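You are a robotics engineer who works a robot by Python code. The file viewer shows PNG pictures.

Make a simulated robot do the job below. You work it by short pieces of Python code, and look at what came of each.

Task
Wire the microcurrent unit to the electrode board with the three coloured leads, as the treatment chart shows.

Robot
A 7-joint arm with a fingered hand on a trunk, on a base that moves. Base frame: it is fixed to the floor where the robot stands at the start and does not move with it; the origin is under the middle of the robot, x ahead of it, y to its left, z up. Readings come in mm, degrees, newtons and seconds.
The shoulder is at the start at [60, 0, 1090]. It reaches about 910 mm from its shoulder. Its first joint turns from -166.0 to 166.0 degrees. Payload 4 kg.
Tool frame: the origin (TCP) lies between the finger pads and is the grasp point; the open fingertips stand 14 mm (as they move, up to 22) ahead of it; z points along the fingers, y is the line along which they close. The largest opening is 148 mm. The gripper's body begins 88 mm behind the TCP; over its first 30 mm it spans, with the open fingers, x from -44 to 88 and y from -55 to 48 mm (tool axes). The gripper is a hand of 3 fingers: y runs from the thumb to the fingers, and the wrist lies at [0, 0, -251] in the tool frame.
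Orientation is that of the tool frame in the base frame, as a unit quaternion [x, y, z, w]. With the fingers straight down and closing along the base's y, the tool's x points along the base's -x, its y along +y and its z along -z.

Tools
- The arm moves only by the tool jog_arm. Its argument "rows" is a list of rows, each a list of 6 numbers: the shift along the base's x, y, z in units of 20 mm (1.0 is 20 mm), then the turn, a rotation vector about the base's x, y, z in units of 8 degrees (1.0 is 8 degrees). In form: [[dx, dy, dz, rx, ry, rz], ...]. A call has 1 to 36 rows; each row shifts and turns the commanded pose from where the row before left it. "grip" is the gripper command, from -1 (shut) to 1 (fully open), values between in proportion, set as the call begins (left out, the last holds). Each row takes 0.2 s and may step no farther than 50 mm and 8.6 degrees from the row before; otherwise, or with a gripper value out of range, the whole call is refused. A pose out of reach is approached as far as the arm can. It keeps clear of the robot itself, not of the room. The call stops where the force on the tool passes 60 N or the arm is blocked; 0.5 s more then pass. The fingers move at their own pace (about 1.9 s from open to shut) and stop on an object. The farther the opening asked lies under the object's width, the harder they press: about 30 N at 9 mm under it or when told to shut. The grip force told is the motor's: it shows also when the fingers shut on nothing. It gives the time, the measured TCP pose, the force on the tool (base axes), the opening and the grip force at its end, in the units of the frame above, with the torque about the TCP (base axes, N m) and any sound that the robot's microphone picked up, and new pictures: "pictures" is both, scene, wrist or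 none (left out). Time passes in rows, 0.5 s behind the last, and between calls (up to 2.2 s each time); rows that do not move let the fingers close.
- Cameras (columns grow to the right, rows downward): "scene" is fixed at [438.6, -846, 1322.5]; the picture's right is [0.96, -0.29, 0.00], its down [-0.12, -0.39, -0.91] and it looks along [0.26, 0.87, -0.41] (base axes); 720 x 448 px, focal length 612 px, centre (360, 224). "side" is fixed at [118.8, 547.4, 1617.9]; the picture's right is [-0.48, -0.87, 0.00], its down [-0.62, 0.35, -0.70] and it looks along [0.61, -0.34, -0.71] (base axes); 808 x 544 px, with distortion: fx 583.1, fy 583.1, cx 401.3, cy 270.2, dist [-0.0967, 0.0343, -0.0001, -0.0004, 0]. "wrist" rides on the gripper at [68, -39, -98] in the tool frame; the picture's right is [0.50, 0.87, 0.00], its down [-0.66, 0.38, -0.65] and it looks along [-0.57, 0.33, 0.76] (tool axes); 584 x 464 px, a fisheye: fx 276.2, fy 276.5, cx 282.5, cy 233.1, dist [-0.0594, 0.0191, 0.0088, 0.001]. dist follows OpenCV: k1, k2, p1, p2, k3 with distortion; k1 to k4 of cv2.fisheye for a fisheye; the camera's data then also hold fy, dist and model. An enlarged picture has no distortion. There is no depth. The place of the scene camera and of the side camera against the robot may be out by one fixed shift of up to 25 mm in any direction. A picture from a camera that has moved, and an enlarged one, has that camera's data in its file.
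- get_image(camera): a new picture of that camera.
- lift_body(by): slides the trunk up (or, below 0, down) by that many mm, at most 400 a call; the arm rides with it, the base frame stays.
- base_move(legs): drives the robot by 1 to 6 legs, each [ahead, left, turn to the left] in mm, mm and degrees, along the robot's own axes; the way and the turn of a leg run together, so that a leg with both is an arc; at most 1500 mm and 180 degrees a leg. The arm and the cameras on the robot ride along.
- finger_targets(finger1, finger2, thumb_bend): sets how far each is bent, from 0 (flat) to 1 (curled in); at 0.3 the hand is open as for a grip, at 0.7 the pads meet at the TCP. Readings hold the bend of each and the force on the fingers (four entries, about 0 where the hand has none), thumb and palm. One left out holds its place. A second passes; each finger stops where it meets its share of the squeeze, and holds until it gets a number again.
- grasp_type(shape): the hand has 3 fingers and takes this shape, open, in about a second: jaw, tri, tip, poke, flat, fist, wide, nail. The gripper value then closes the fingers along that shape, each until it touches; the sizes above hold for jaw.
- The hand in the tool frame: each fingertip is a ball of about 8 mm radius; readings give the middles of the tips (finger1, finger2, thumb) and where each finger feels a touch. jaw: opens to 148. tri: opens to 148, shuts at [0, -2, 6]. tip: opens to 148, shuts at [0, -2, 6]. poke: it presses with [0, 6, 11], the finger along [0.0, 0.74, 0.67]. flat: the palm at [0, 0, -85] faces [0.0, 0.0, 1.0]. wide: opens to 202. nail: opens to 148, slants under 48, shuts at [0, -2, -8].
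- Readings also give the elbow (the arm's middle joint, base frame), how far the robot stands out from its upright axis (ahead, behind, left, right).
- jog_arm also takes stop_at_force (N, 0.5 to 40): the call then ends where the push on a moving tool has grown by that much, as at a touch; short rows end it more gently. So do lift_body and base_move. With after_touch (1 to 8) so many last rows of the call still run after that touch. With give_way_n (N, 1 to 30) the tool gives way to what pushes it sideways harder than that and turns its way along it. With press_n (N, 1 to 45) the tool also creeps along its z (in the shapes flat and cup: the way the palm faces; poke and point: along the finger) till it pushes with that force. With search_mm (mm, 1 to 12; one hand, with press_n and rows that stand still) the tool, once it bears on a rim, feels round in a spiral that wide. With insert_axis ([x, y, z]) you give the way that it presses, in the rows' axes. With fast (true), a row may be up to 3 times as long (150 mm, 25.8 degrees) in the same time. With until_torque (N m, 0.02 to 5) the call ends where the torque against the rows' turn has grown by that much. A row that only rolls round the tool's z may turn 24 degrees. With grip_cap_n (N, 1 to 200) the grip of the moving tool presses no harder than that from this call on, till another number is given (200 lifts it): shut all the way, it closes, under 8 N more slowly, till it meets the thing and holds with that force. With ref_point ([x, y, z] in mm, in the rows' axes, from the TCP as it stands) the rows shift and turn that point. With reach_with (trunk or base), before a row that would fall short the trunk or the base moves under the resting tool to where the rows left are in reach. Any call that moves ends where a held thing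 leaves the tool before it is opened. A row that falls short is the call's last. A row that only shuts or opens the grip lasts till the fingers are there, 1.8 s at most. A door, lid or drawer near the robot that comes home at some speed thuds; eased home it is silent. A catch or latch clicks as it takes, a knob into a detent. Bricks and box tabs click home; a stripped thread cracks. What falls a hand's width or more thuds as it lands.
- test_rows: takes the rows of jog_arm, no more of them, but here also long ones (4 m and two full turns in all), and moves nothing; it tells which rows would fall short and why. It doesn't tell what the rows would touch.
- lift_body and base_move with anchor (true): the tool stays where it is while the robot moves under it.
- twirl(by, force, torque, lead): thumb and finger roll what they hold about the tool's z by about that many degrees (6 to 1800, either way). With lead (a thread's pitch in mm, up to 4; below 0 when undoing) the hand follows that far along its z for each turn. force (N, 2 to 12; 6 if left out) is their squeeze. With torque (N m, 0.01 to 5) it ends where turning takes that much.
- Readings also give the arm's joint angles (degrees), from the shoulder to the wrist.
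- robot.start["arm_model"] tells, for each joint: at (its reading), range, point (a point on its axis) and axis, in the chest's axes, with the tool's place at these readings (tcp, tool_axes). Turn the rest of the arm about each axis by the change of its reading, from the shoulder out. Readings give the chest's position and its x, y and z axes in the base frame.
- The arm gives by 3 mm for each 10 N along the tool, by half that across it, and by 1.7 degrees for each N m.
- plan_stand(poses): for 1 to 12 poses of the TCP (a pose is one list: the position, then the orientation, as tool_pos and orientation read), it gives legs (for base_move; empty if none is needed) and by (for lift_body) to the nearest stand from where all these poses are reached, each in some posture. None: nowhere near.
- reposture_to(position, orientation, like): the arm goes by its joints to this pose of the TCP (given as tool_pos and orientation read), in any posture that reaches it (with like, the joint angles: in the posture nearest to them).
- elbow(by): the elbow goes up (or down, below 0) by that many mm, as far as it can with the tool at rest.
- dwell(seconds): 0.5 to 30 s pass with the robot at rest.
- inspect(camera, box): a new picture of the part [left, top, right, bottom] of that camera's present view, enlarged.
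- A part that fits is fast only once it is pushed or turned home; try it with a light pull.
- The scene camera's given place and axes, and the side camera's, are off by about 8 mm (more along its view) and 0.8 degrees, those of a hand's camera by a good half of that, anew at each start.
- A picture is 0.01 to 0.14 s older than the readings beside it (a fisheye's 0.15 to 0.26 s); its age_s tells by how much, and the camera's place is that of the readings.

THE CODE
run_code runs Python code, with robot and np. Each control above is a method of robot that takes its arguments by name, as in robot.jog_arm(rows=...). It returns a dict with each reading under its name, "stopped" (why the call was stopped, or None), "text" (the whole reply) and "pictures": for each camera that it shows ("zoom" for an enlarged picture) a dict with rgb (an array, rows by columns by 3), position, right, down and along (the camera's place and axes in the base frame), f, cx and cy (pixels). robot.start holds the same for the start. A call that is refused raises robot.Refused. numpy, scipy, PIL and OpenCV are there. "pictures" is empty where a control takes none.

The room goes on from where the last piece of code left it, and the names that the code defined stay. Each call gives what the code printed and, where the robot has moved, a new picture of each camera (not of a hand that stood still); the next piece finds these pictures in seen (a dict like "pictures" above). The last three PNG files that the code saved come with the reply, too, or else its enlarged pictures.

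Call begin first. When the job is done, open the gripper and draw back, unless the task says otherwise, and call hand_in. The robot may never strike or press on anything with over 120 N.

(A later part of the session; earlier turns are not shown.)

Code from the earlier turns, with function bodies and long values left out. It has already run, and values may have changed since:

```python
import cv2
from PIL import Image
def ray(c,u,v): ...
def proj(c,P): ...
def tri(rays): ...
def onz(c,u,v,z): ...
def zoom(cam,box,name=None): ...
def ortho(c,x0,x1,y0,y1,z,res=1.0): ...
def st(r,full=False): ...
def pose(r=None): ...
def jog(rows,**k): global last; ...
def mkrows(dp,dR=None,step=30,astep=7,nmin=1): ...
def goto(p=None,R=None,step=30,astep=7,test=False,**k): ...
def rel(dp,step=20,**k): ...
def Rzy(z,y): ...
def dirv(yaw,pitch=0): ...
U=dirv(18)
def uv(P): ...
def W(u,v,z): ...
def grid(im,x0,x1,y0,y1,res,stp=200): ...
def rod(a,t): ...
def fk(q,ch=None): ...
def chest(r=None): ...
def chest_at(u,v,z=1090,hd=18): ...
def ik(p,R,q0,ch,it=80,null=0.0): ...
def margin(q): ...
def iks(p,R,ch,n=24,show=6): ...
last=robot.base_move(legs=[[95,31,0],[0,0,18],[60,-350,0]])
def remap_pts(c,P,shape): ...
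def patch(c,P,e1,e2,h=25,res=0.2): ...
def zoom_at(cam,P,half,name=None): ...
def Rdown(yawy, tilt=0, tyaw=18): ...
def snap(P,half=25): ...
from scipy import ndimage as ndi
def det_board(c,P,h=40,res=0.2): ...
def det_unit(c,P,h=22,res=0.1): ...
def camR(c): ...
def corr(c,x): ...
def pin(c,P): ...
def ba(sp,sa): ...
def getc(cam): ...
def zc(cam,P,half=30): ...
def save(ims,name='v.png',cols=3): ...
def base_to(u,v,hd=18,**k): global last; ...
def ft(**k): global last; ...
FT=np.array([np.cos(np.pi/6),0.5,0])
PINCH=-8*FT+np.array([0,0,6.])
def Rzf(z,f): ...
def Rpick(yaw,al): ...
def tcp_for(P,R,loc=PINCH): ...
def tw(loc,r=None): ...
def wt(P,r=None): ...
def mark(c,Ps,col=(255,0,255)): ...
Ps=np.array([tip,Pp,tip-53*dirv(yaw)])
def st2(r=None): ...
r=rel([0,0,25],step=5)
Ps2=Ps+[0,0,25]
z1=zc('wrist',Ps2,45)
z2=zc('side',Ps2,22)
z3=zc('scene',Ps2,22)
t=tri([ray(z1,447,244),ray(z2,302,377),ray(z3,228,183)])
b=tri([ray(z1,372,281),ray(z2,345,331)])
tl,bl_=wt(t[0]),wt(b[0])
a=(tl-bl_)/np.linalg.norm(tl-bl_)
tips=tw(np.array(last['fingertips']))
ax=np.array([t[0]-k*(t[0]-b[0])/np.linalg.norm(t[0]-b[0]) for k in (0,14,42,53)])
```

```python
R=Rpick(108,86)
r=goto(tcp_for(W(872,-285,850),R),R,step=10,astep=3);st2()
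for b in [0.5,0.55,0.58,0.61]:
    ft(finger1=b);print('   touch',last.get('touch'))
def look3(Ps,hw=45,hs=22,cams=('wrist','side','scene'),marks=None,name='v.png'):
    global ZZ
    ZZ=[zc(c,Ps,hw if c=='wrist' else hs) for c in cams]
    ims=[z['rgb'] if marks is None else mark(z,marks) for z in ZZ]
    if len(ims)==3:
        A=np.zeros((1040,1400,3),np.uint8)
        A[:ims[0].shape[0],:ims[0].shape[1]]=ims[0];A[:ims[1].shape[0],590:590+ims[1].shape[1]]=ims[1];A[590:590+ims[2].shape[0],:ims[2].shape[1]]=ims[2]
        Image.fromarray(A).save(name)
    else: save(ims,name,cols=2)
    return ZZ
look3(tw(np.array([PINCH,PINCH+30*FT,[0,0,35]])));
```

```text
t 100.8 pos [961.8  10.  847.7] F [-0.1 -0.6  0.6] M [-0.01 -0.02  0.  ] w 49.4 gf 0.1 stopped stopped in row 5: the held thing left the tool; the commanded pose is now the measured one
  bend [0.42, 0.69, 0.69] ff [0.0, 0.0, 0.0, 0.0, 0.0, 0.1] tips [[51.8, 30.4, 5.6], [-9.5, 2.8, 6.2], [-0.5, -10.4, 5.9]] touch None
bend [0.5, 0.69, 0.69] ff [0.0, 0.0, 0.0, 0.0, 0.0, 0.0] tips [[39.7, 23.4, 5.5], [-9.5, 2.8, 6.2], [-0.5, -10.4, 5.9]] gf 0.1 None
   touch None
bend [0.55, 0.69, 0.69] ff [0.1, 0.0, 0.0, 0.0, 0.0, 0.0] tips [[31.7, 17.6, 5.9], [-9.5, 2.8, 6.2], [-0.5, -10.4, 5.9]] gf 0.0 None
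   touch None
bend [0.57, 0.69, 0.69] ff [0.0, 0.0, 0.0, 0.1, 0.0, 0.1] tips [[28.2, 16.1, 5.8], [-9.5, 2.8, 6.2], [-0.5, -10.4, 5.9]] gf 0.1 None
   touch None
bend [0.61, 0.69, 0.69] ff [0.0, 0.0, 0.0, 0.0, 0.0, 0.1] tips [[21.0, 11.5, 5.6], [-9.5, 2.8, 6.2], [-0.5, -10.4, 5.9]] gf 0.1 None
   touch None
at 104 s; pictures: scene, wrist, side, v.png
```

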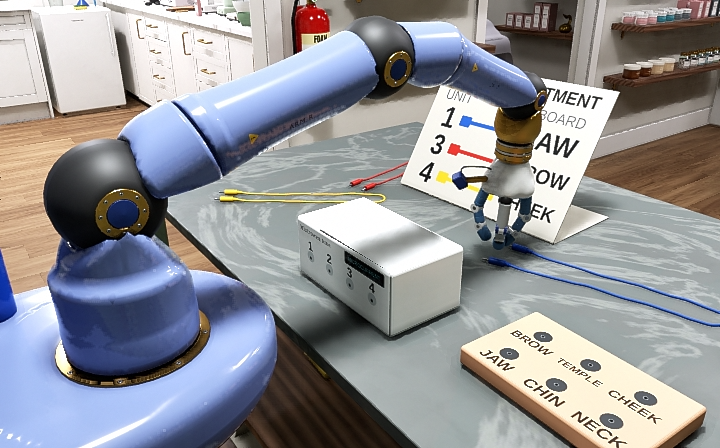

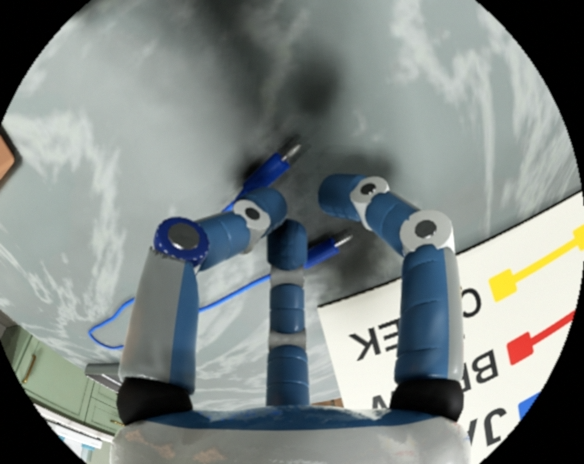

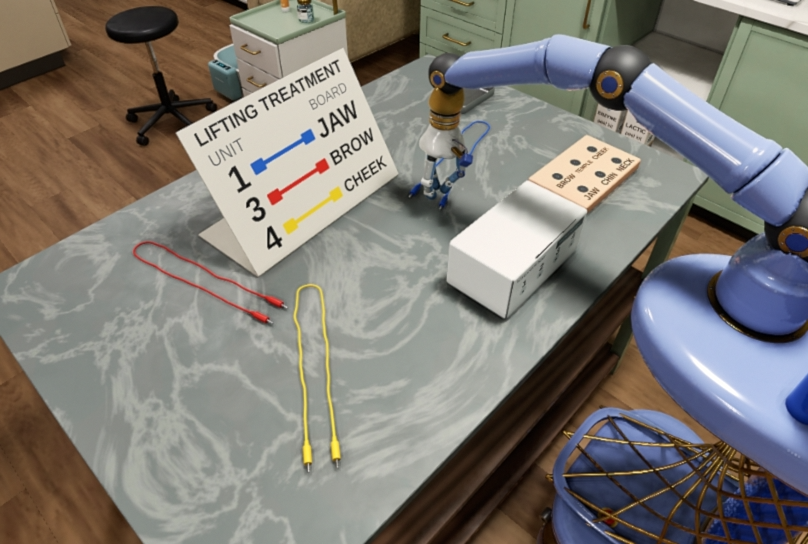

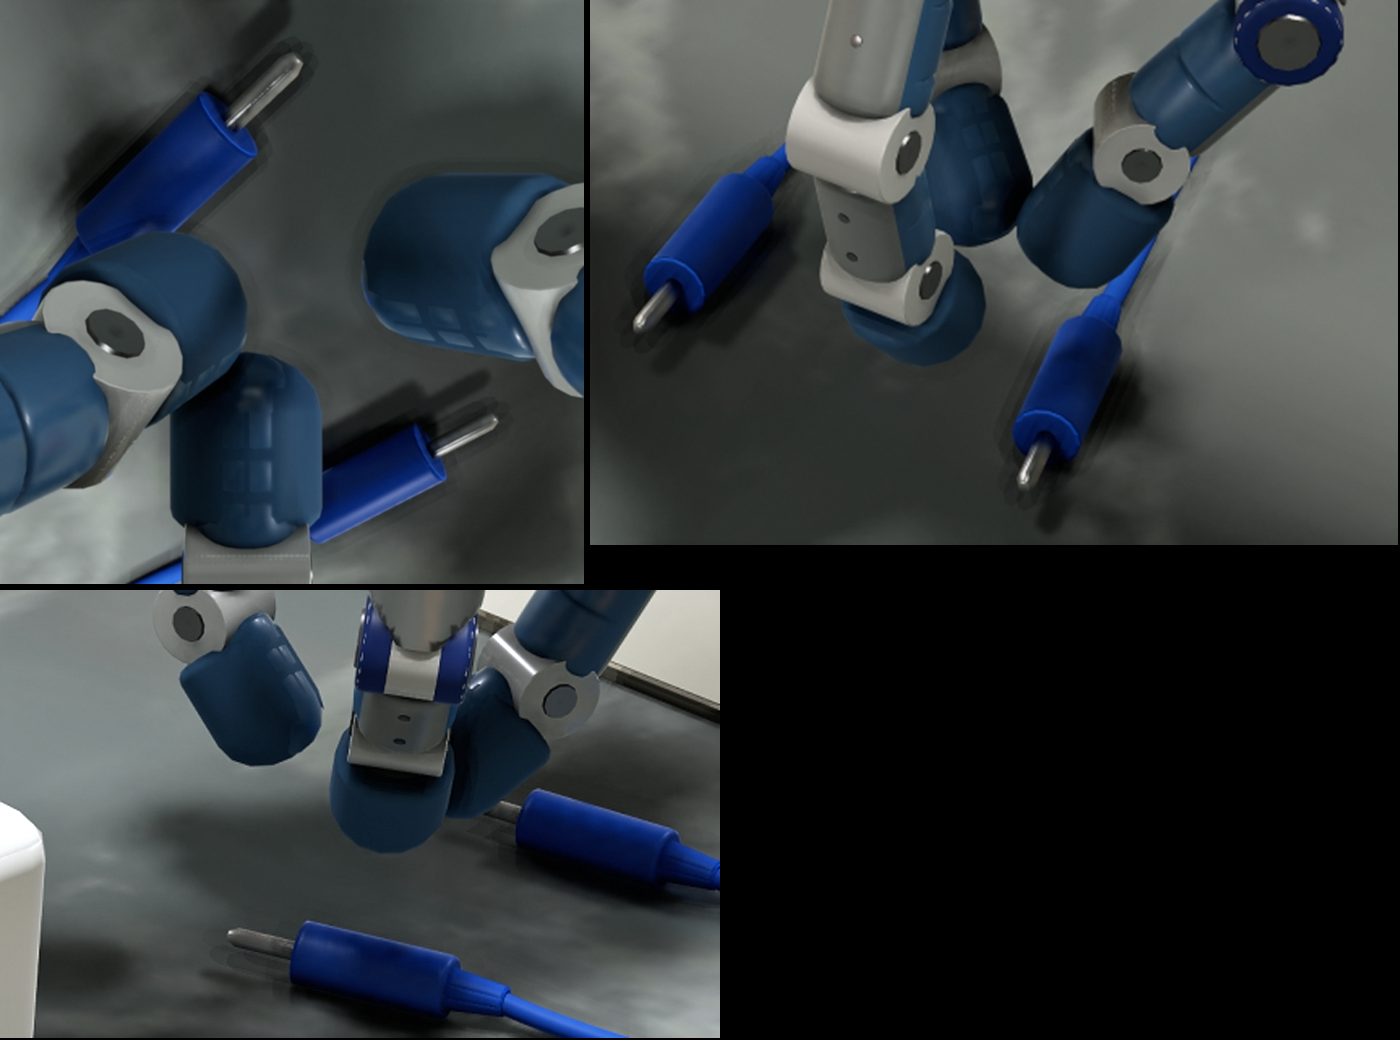

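```python
ZT=800.3;ZP=ZT+6
def cmask(im,col):
    h=cv2.cvtColor(im,cv2.COLOR_RGB2HSV).astype(int);H,S,Vv=h[...,0],h[...,1],h[...,2]
    if col=='blue': return (H>=108)&(H<=125)&(S>170)&(Vv>25)
    if col=='red': return ((H<8)|(H>172))&(S>140)&(Vv>30)
    return (H>=18)&(H<=33)&(S>140)&(Vv>50)
def find_plugs(c,P,col,h=60,res=0.2,z=None,show=None):
    P=np.array([P[0],P[1],ZP if z is None else z]);ex,ey=np.array([1.,0,0]),np.array([0,1.,0])
    im=patch(c,P,ex,ey,h,res);m=ndi.binary_fill_holes(ndi.binary_closing(cmask(im,col),iterations=2))
    o=np.array(c['position'])-P
    dt=ndi.distance_transform_edt(m)*res;lab,n=ndi.label(dt>4.6);out=[];N=int(h/res)
    for i in range(1,n+1):
        yy,xx=np.nonzero(lab==i)
        if len(xx)*res*res<15: continue
        X=(np.stack([xx,yy],1)-N)*res;c0=X.mean(0);w,v=np.linalg.eigh(np.cov(X.T));d=v[:,1]
        def prof(c0,d):
            nn=np.array([-d[1],d[0]]);s_=np.arange(-40,40,res);t_=np.arange(-14,14,res)
            G=c0+s_[:,None,None]*d+t_[None,:,None]*nn
            M=ndi.map_coordinates(m.astype(float),[G[...,1]/res+N,G[...,0]/res+N],order=1)
            return s_,t_,M,nn
        for it in range(3):
            s_,t_,M,nn=prof(c0,d);k=np.abs(s_)<8;ce=(M[k]*t_).sum(1)/np.maximum(M[k].sum(1),1);a,b=np.polyfit(s_[k],ce,1)
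            c0=c0+b*nn;d=d+a*nn;d/=np.linalg.norm(d)
        s_,t_,M,nn=prof(c0,d)
        if M[(s_>19)&(s_<27)][:,np.abs(t_)<3].mean()>M[(s_<-19)&(s_>-27)][:,np.abs(t_)<3].mean(): d=-d
        s_,t_,M,nn=prof(c0,d);wd=M.sum(1)*res;wb=np.median(wd[np.abs(s_)<7]);j=int(np.argmin(np.abs(s_)))
        j1=j
        while j1<len(s_)-1 and wd[j1]>0.8*wb:j1+=1
        j0=j
        while j0>0 and wd[j0]>0.8*wb:j0-=1
        c0=c0+d*(s_[j0]+s_[j1])/2;C=P+np.r_[c0,0];yaw=np.degrees(np.arctan2(d[1],d[0]))
        out.append(dict(c=C,yaw=yaw,tip=C+28*dirv(yaw),L=s_[j1]-s_[j0],w=wb))
        print(col,'centre',C,'uv',uv(C)[:2],'yaw %.1f L %.1f w %.1f'%(yaw,s_[j1]-s_[j0],wb))
    return out
def axis_pts(pl): return np.array([pl['tip']-k*dirv(pl['yaw']) for k in (0,14,42,53)])
r=rel([0,0,40],step=15)
last=robot.grasp_type(shape='nail')
r=jog([[0]*6],grip=-0.5);st2()
r=goto(W(870,-200,880),Rpick(108,90));robot.dwell(seconds=0.5)
Pq=W(900,-285,ZP);z1=zc('wrist',Pq,60);pls=find_plugs(z1,Pq,'blue')
z2=zc('side',Pq,35);pls2=find_plugs(z2,Pq,'blue')
r=goto(W(870,-180,815),step=15);st(r)
r=rel([0,0,-20],step=1.0,stop_at_force=3);st2();print(tw(np.array(last['fingertips'])))
z3=zc('side',tw([0,0,-5]),30);z4=zc('wrist',tw([0,0,-5]),70)
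save([z3,z4],cols=2)
```

```text
t 109.0 pos [961.8  10.8 887.7] F [1.  0.2 0.1] M [0.03 0.   0.02] w 36.8 gf 0.1 stopped None
  bend [0.65, 0.65, 0.53] ff [0.1, 0.0, 0.0, 0.0, 0.0, 0.1] tips [[21.9, 13.2, -8.1], [-22.9, 13.6, -8.3], [-0.3, -28.1, -8.1]] touch None
blue centre [958.43   0.25 806.3 ] uv [ 911.6  -295.94] yaw 132.6 L 29.4 w 11.7
t 112.1 pos [881.7  96.1 816.6] F [ 0.8 -0.9  0.5] M [ 0.01  0.02 -0.01] w 36.1 gf 0.0 stopped None
t 116.8 pos [880.8  97.5 798.5] F [ 0.  -0.9  1.3] M [-0.03  0.   -0.01] w 37.0 gf 0.0 stopped stopped in row 20: the force on the tool changed by as much as was asked; the commanded pose now lies on the row's line, as far along as the tool got
  bend [0.65, 0.64, 0.53] ff [0.4, 0.4, 0.1, 0.1, 0.6, 0.1] tips [[22.5, 13.9, -8.8], [-22.9, 13.6, -8.3], [0.3, -26.1, -8.4]] touch [[19.6, 11.1, 0.5], [-16.8, 13.1, -0.4], [0.2, -25.2, 0.1]]
[[873.22 122.86 807.25]
 [906.98  92.5  806.73]
 [863.28  78.2  807.02]]
at 117 s; pictures: scene, wrist, side, v.png
```

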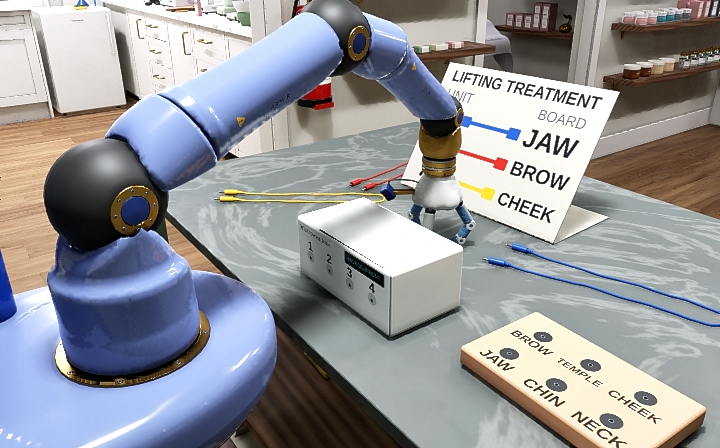

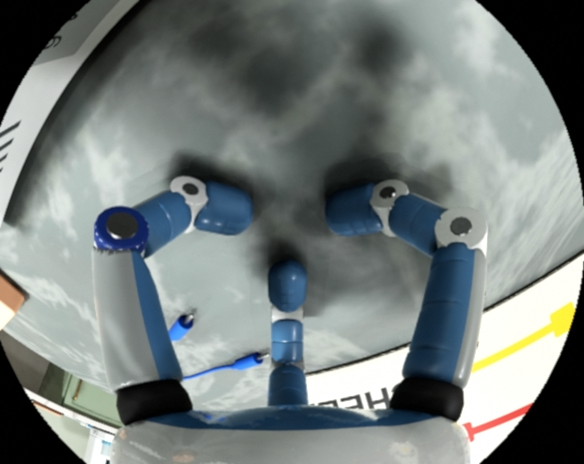

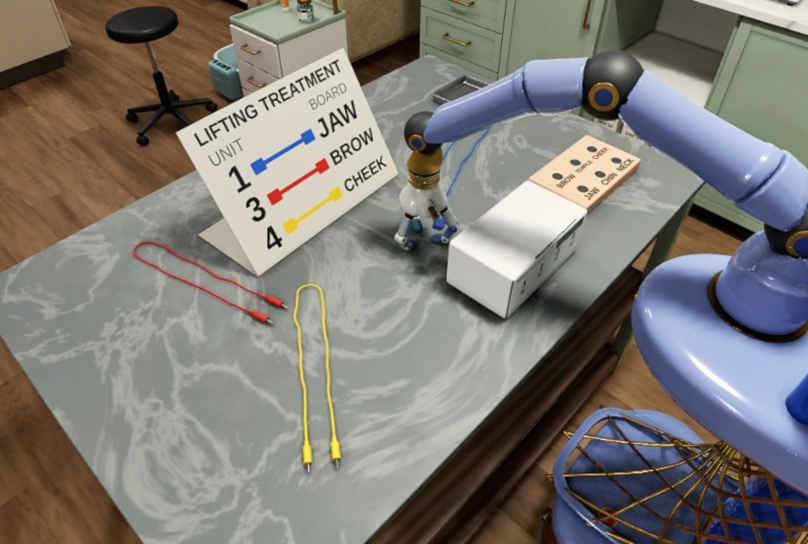

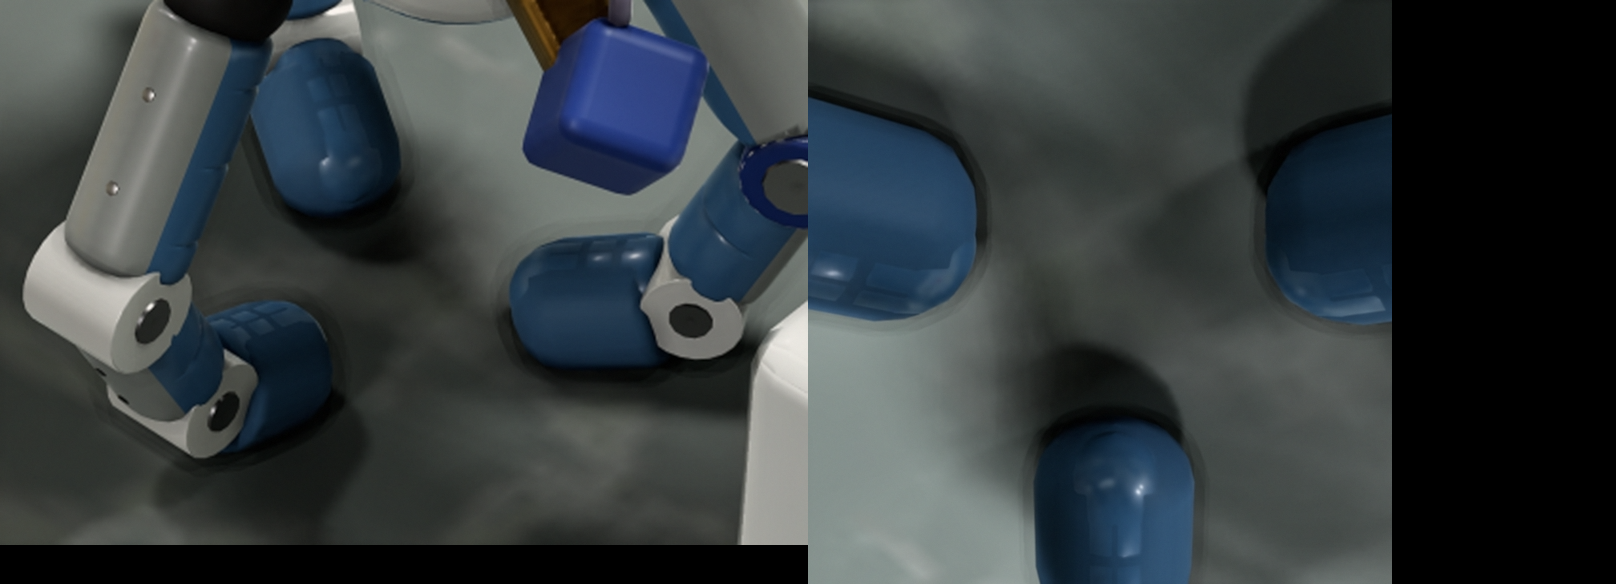

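```python
ZT=799.7;ZP=ZT+6
r=rel([0,0,45],step=15)
pl=pls[0];R=Rdown(pl['yaw']-90)
r=goto(tcp_for(pl['c']+[0,0,35],R,[0,-5.5,-6]),R,step=20);robot.dwell(seconds=0.5);st(r,True)
z1=zc('wrist',pl['c'],60);q=find_plugs(z1,pl['c'],'blue',h=35)
r=goto(tcp_for(pl['c']+[0,0,6],R,[0,-5.5,-6]),R,step=10)
r=rel([0,0,-12],step=1.0,stop_at_force=2.5);st2()
look3(axis_pts(pl),marks=axis_pts(pl));
```

```text
t 119.7 pos [962.3   3.9 834.2] F [-0.1 -0.8 -0.3] M [-0.02 -0.04  0.01] w 36.6 gf 0.1 stopped None
  bend [0.64, 0.64, 0.53] ff [0.1, 0.0, 0.0, 0.0, 0.0, 0.0] tips [[23.5, 12.7, -7.6], [-22.9, 13.6, -8.3], [0.3, -27.5, -8.2]] q [-1.4, 66.1, 4.8, 49.8, -4.8, 64.2, -18.6]
blue centre [956.85  -0.19 805.7 ] uv [ 909.96 -295.86] yaw 132.8 L 30.0 w 12.4
t 123.8 pos [962.8   3.2 798.9] F [-0.3 -0.8  1.7] M [ 0.   -0.02  0.  ] w 37.4 gf 0.1 stopped stopped in row 10: the force on the tool changed by as much as was asked; the commanded pose now lies on the row's line, as far along as the tool got
  bend [0.65, 0.64, 0.53] ff [0.0, 0.6, 0.0, 0.1, 0.2, 0.1] tips [[23.1, 13.1, -9.2], [-22.9, 13.6, -8.3], [0.3, -27.5, -8.2]] touch [None, [-20.1, 8.8, -0.4], None]
at 124 s; pictures: scene, wrist, side, v.png
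```

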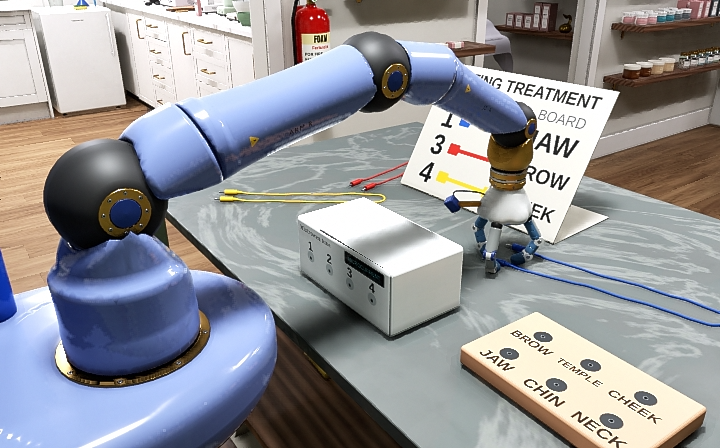

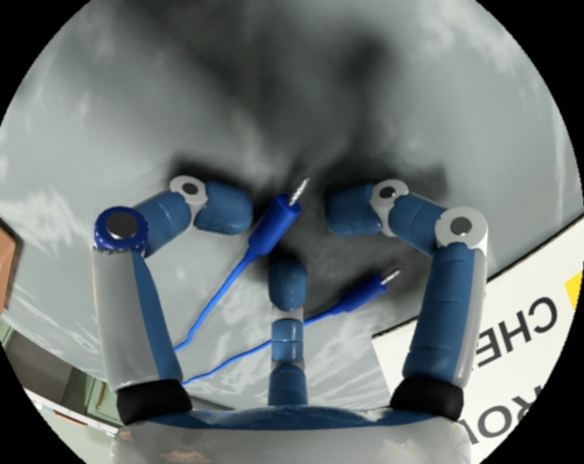

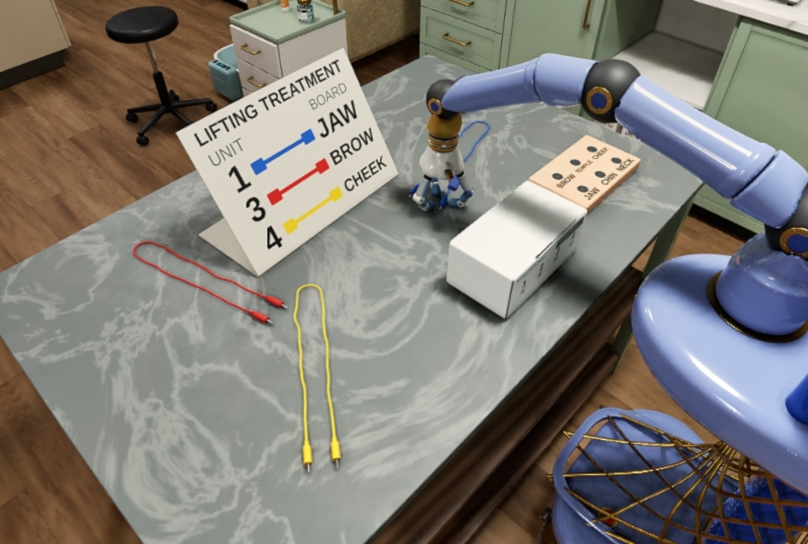

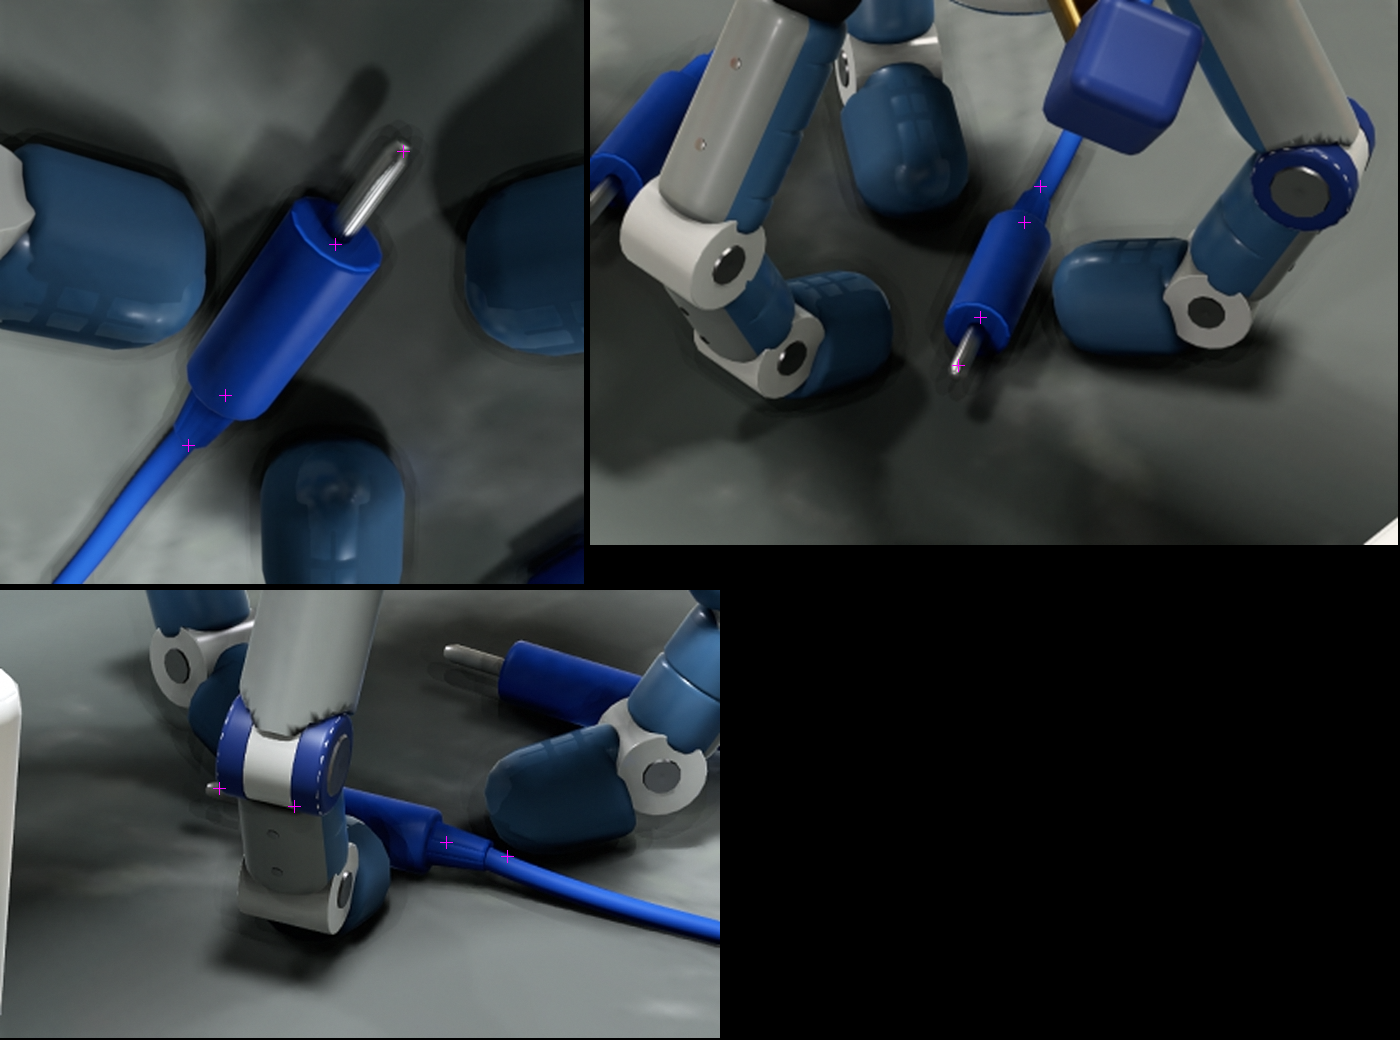

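```python
r=jog([[0]*6]*6,grip=-1,grip_cap_n=5,press_n=3);st2()
r=jog([[0]*6]*3);st2()
r=rel([0,0,16],step=8);st2()
look3(tw(np.array([[28,-5,-6],[-25,-5,-6]])));
```

```text
t 125.8 pos [962.6   4.2 800. ] F [-0.5 -0.5  3.5] M [-0.05 -0.02  0.01] w 14.5 gf 5.6 stopped None
  bend [0.73, 0.73, 0.58] ff [2.4, 2.6, 0.1, 0.0, 7.0, 0.0] tips [[9.6, 7.1, -9.5], [-10.2, 6.9, -9.0], [-0.2, -17.2, -8.4]] touch [[9.1, 0.8, -7.8], [-9.7, 0.7, -8.1], [0.3, -12.8, -4.8]]
t 126.7 pos [962.6   4.2 800.1] F [-0.8  0.5  2.3] M [ 0.    0.04 -0.04] w 14.1 gf 4.7 stopped None
  bend [0.73, 0.73, 0.58] ff [2.4, 3.2, 0.1, 0.0, 7.8, 0.0] tips [[9.6, 7.1, -9.5], [-9.6, 6.0, -8.9], [-0.2, -17.2, -8.4]] touch [[10.2, 0.5, -8.4], [-10.2, -0.4, -8.4], [0.2, -12.1, -4.9]]
t 127.5 pos [964.3   5.3 813.9] F [-0.6  0.   0.2] M [-0.01  0.01  0.  ] w 13.4 gf 5.4 stopped None
  bend [0.74, 0.73, 0.58] ff [2.0, 2.7, 0.0, 0.1, 4.5, 0.0] tips [[9.4, 7.5, -10.0], [-10.2, 6.8, -8.9], [-0.2, -17.2, -8.4]] touch [[8.9, 1.4, -9.4], [-9.0, 0.0, -8.3], [0.3, -11.2, -6.9]]
at 128 s; pictures: scene, wrist, side, v.png
```

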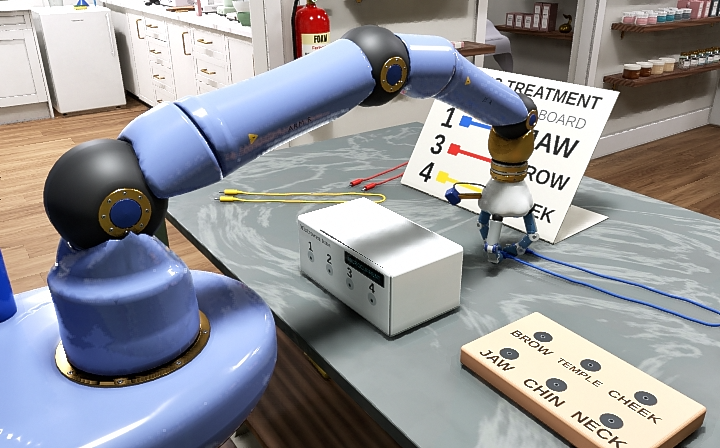

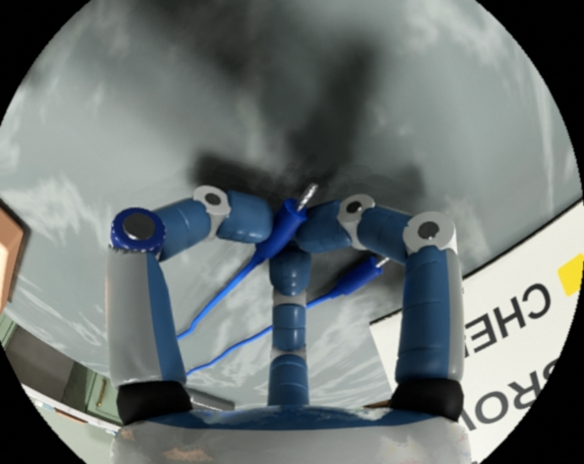

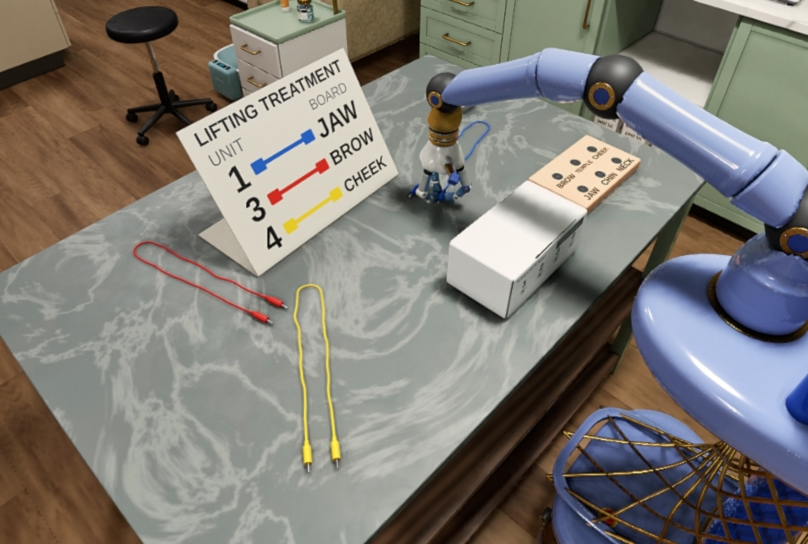

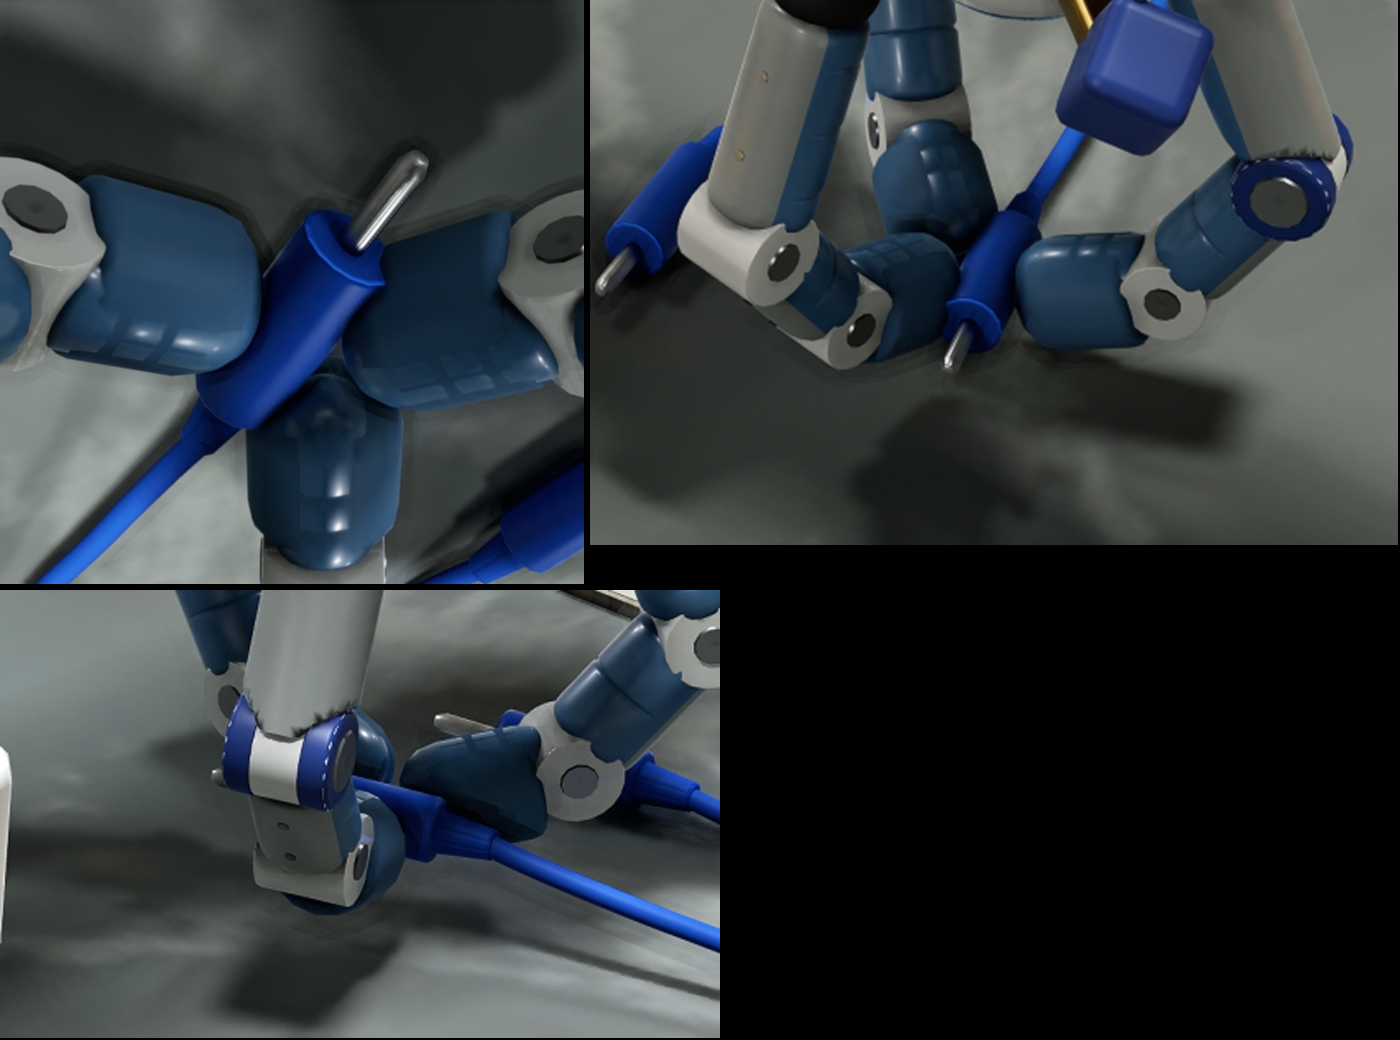

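```python
STD=np.array([0,-5,-8.])
R=Rdown(100-90)
r=goto(tcp_for(W(872,-275,825),R,STD),R,step=8,astep=4);st2()
assert not r['stopped']
r=goto(tcp_for(W(872,-275,813),R,STD),R,step=8);
r=rel([0,0,-10],step=1.0,stop_at_force=2);st2()
r=jog([[0]*6]*3,grip=-0.5);st2()
r=rel([0,0,40],step=10);robot.dwell(seconds=0.5)
Pq=W(872,-275,ZP);z1=zc('wrist',Pq,60);pls=find_plugs(z1,Pq,'blue',h=40)
z2=zc('side',Pq,30);find_plugs(z2,Pq,'blue',h=40);
save([z1,z2],cols=2)
```

```text
t 129.9 pos [918.9   7.9 817.7] F [ 0.3 -0.1 -0.5] M [ 0.   -0.03 -0.01] w 13.2 gf 5.1 stopped None
  bend [0.74, 0.73, 0.58] ff [2.3, 2.8, 0.1, 0.0, 4.9, 0.0] tips [[9.4, 7.5, -10.0], [-9.0, 6.5, -9.1], [-0.2, -17.2, -8.4]] touch [[8.4, -0.5, -8.9], [-8.9, 0.5, -8.3], [0.0, -11.7, -7.7]]
t 132.5 pos [918.1   8.  800.6] F [ 0.2 -0.5  0.6] M [-0.01  0.05  0.03] w 13.4 gf 4.5 stopped stopped in row 7: the force on the tool changed by as much as was asked; the commanded pose now lies on the row's line, as far along as the tool got
  bend [0.74, 0.73, 0.58] ff [2.4, 2.8, 0.0, 0.0, 6.2, 0.0] tips [[9.4, 7.5, -10.0], [-9.0, 6.5, -9.1], [-0.2, -17.2, -8.4]] touch [[9.2, -0.4, -9.2], [-8.5, 1.4, -8.5], [0.1, -11.5, -6.0]]
t 134.4 pos [918.4   8.3 800.7] F [0.2 0.4 0.8] M [0.04 0.   0.  ] w 37.9 gf 0.1 stopped None
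  bend [0.65, 0.64, 0.53] ff [0.1, 0.1, 0.1, 0.1, 0.1, 0.1] tips [[22.8, 12.7, -7.5], [-23.3, 12.8, -7.4], [-0.6, -26.6, -7.8]] touch None
blue centre [915.42   8.49 805.7 ] uv [ 873.24 -274.81] yaw 113.5 L 30.2 w 11.8
blue centre [913.58   9.7  805.7 ] uv [ 871.86 -273.08] yaw 113.7 L 31.4 w 13.5
at 136 s; pictures: scene, wrist, side, v.png
```

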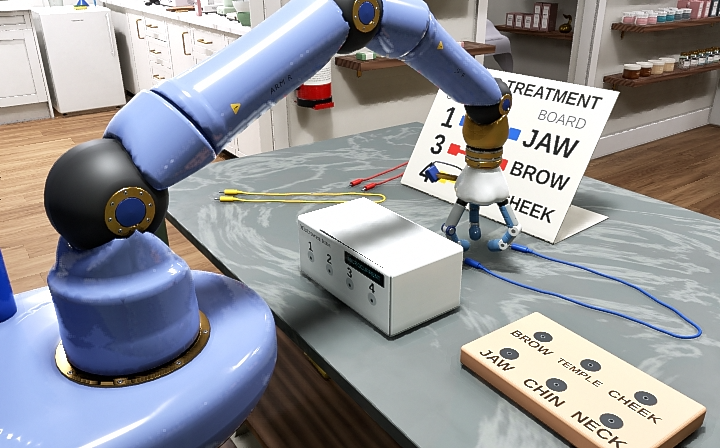

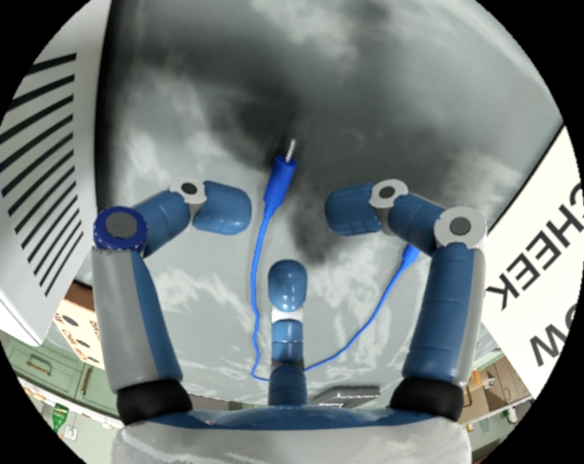

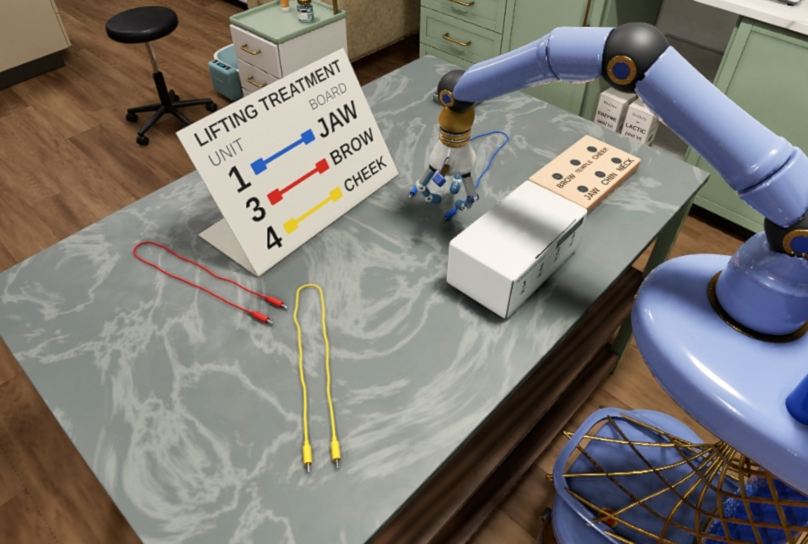

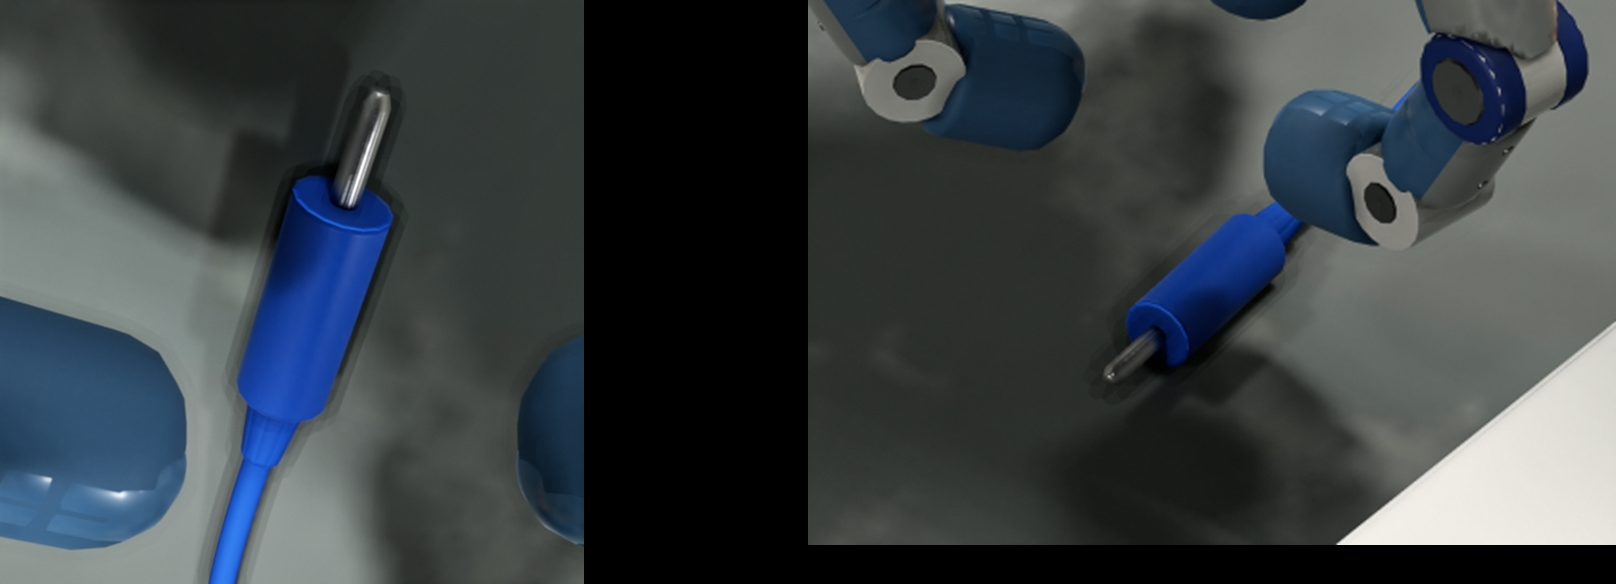

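```python
ZP=ZT+5.3
def Rlean(yaw,al): # thumb on top
    return Rzy(dirv(yaw,al),-dirv(yaw,al-90))
PIN2=np.array([0,7.3,6.0])
pl=find_plugs(z1,Pq,'blue',h=40)[0]
r=rel([0,0,60],step=20)
last=robot.grasp_type(shape='jaw');ft(finger1=0.6,finger2=0.6,thumb_bend=0.6)
Pp=pl['tip']-33*dirv(pl['yaw']);Pp[2]=ZT+8
R=Rlean(pl['yaw'],42)
iks(tcp_for(Pp,R,PIN2),R,chest(),n=10)
r=goto(R=Rdown(pl['yaw']-180));st(r,True)
goto(tcp_for(Pp+[0,0,35],R,PIN2),R,test=True)
r=goto(tcp_for(Pp+[0,0,35],R,PIN2),R,astep=5);st(r,True);robot.dwell(seconds=0.5)
z1=zc('wrist',pl['c'],60);find_plugs(z1,pl['c'],'blue',h=35);
```

```text
blue centre [915.69   8.15 805.  ] uv [ 873.39 -275.21] yaw 113.4 L 30.6 w 11.9
bend [0.38, 0.37, 0.33] ff [0.0, 0.0, 0.0, 0.1, 0.0, 0.0] tips [[58.2, 32.4, 11.1], [-59.0, 34.3, 10.1], [0.4, -63.3, 11.4]] gf 0.1 None
   [22. 76. 23. 51. 24. 72. 61.] margin 42.0 elbow uv [ 604. -447. 1137.]
   [   3.   76.  -23.   51. -113.  -86. -133.] margin 29.0 elbow uv [ 622. -364. 1137.]
   [ 38. 101.  90.  51. 129. -79. -89.] margin 17.0 elbow uv [ 571. -509. 1027.]
t 142.3 pos [919.3   9.5 899.8] F [ 1.3 -0.4  0.6] M [0.02 0.03 0.02] w 45.2 gf 0.1 stopped None
  bend [0.51, 0.51, 0.6] ff [0.0, 0.0, 0.0, 0.0, 0.0, 0.0] tips [[34.8, 20.2, 12.9], [-34.9, 20.1, 13.3], [-0.7, -29.7, 7.9]] q [-14.8, 53.7, -18.0, 64.8, 16.1, 64.1, 81.7]
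every row is in reach
fingertips at the last pose, as now bent (base frame): [[950.0, 13.0, 829.0], [886.0, -14.0, 829.0], [907.0, 26.0, 870.0]]
t 144.8 pos [916.4   1.8 852.4] F [-0.1  0.2  0. ] M [-0.01  0.    0.01] w 43.5 gf 0.1 stopped None
  bend [0.51, 0.51, 0.6] ff [0.1, 0.1, 0.0, 0.0, 0.1, 0.0] tips [[34.8, 20.2, 12.9], [-34.9, 20.1, 13.3], [0.1, -25.9, 5.6]] q [15.0, 69.7, 5.1, 54.8, 41.6, 77.2, 55.0]
blue centre [913.66   7.65 805.  ] uv [ 871.31 -275.06] yaw 113.9 L 29.8 w 13.3
at 145 s; pictures: scene, wrist, side, 204_zoom.png
```

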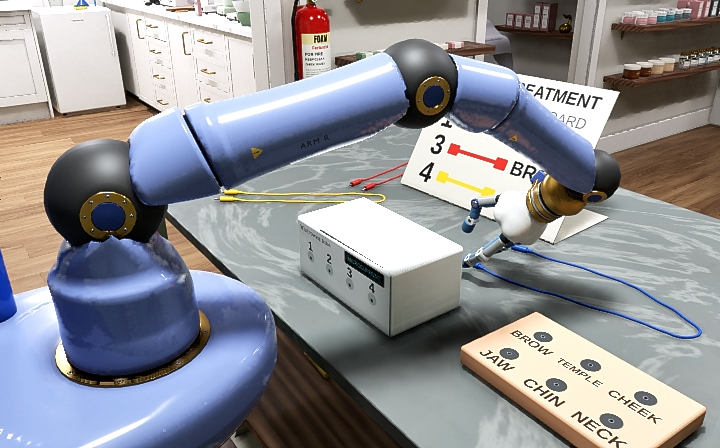

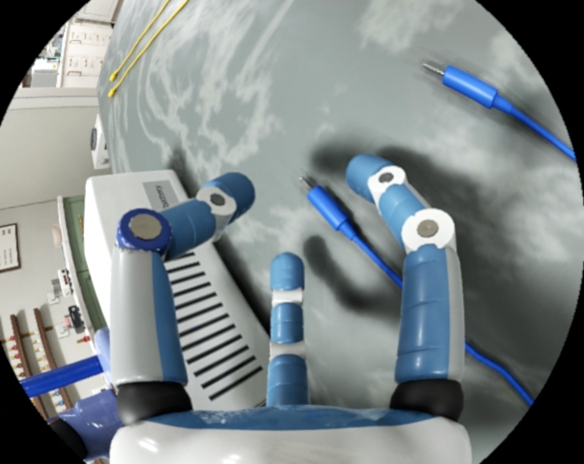

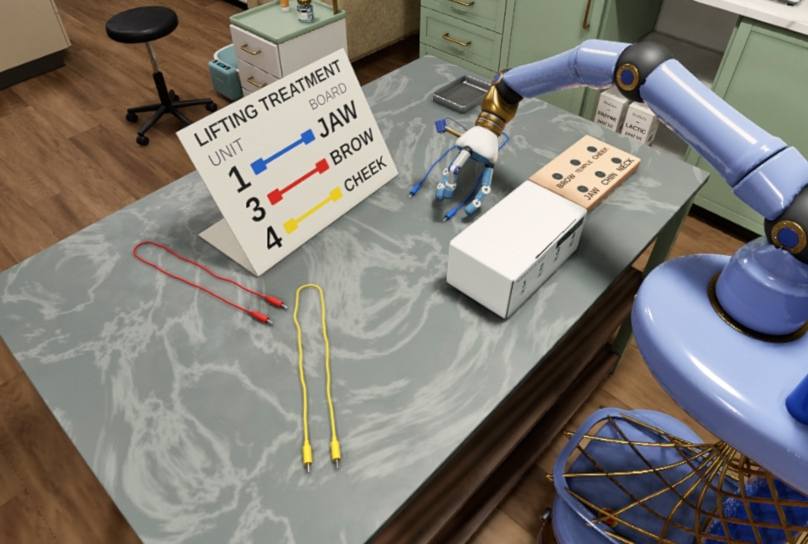

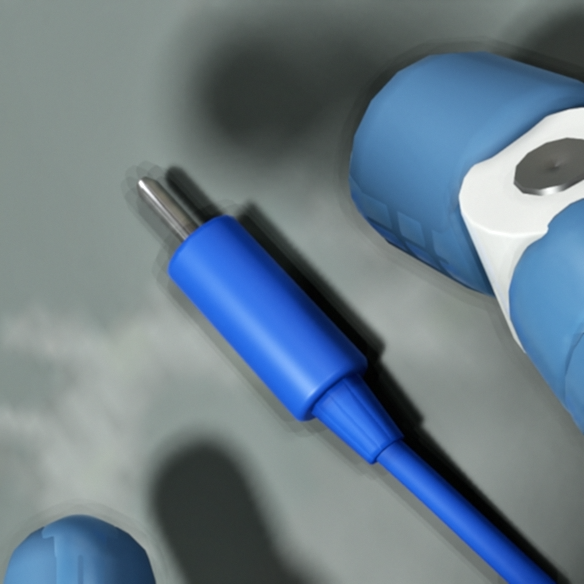

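```python
r=jog([[0]*6],grip_cap_n=200)
ft(finger1=0.61,finger2=0.61,thumb_bend=0.58)
ft(finger1=0.6,finger2=0.6)
ZP=806.0
pl=find_plugs(z1,pl['c'],'blue',h=35)[0]
Pp=pl['tip']-33*dirv(pl['yaw'])+0.5*U;Pp[2]=ZT+8
r=goto(tcp_for(Pp+[0,0,10],R,PIN2),R,step=10);st2()
r=rel([0,0,-14],step=1.0,stop_at_force=2.5);st2();print(tw(np.array(last['fingertips'])))
look3(axis_pts(pl),marks=np.vstack([axis_pts(pl),tw(np.array(last['fingertips']))]));
```

```text
bend [0.61, 0.61, 0.57] ff [0.1, 0.0, 0.0, 0.0, 0.0, 0.1] tips [[21.7, 12.2, 6.6], [-21.2, 13.2, 6.3], [-0.1, -32.0, 5.4]] gf 0.0 None
bend [0.6, 0.6, 0.57] ff [0.0, 0.0, 0.0, 0.0, 0.1, 0.0] tips [[22.2, 12.6, 6.0], [-23.1, 14.0, 5.8], [-0.1, -32.0, 5.4]] gf 0.0 None
blue centre [914.26   7.5  806.  ] uv [ 871.83 -275.39] yaw 113.9 L 29.8 w 13.2
t 148.7 pos [915.3   5.6 827. ] F [-0.6 -0.7 -0.1] M [-0.01  0.02  0.  ] w 36.1 gf 0.1 stopped None
  bend [0.6, 0.6, 0.57] ff [0.0, 0.1, 0.1, 0.0, 0.0, 0.0] tips [[22.2, 12.6, 6.0], [-23.1, 14.0, 5.8], [-0.1, -32.0, 5.4]] touch None
t 150.8 pos [916.1   3.5 823.2] F [-0.6  0.8  3.1] M [0.03 0.03 0.01] w 36.2 gf 1.7 stopped stopped in row 8: the force on the tool changed by as much as was asked; the commanded pose now lies on the row's line, as far along as the tool got
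  bend [0.6, 0.6, 0.57] ff [1.7, 2.1, 0.1, 0.1, 0.0, 0.1] tips [[22.2, 12.6, 6.0], [-22.1, 13.7, 6.2], [-0.1, -32.0, 5.4]] touch [[20.2, 16.9, 15.2], [-19.7, 17.0, 14.8], None]
[[938.06   8.76 809.87]
 [897.69  -9.48 808.81]
 [905.81  26.72 843.4 ]]
at 151 s; pictures: scene, wrist, side, v.png
```

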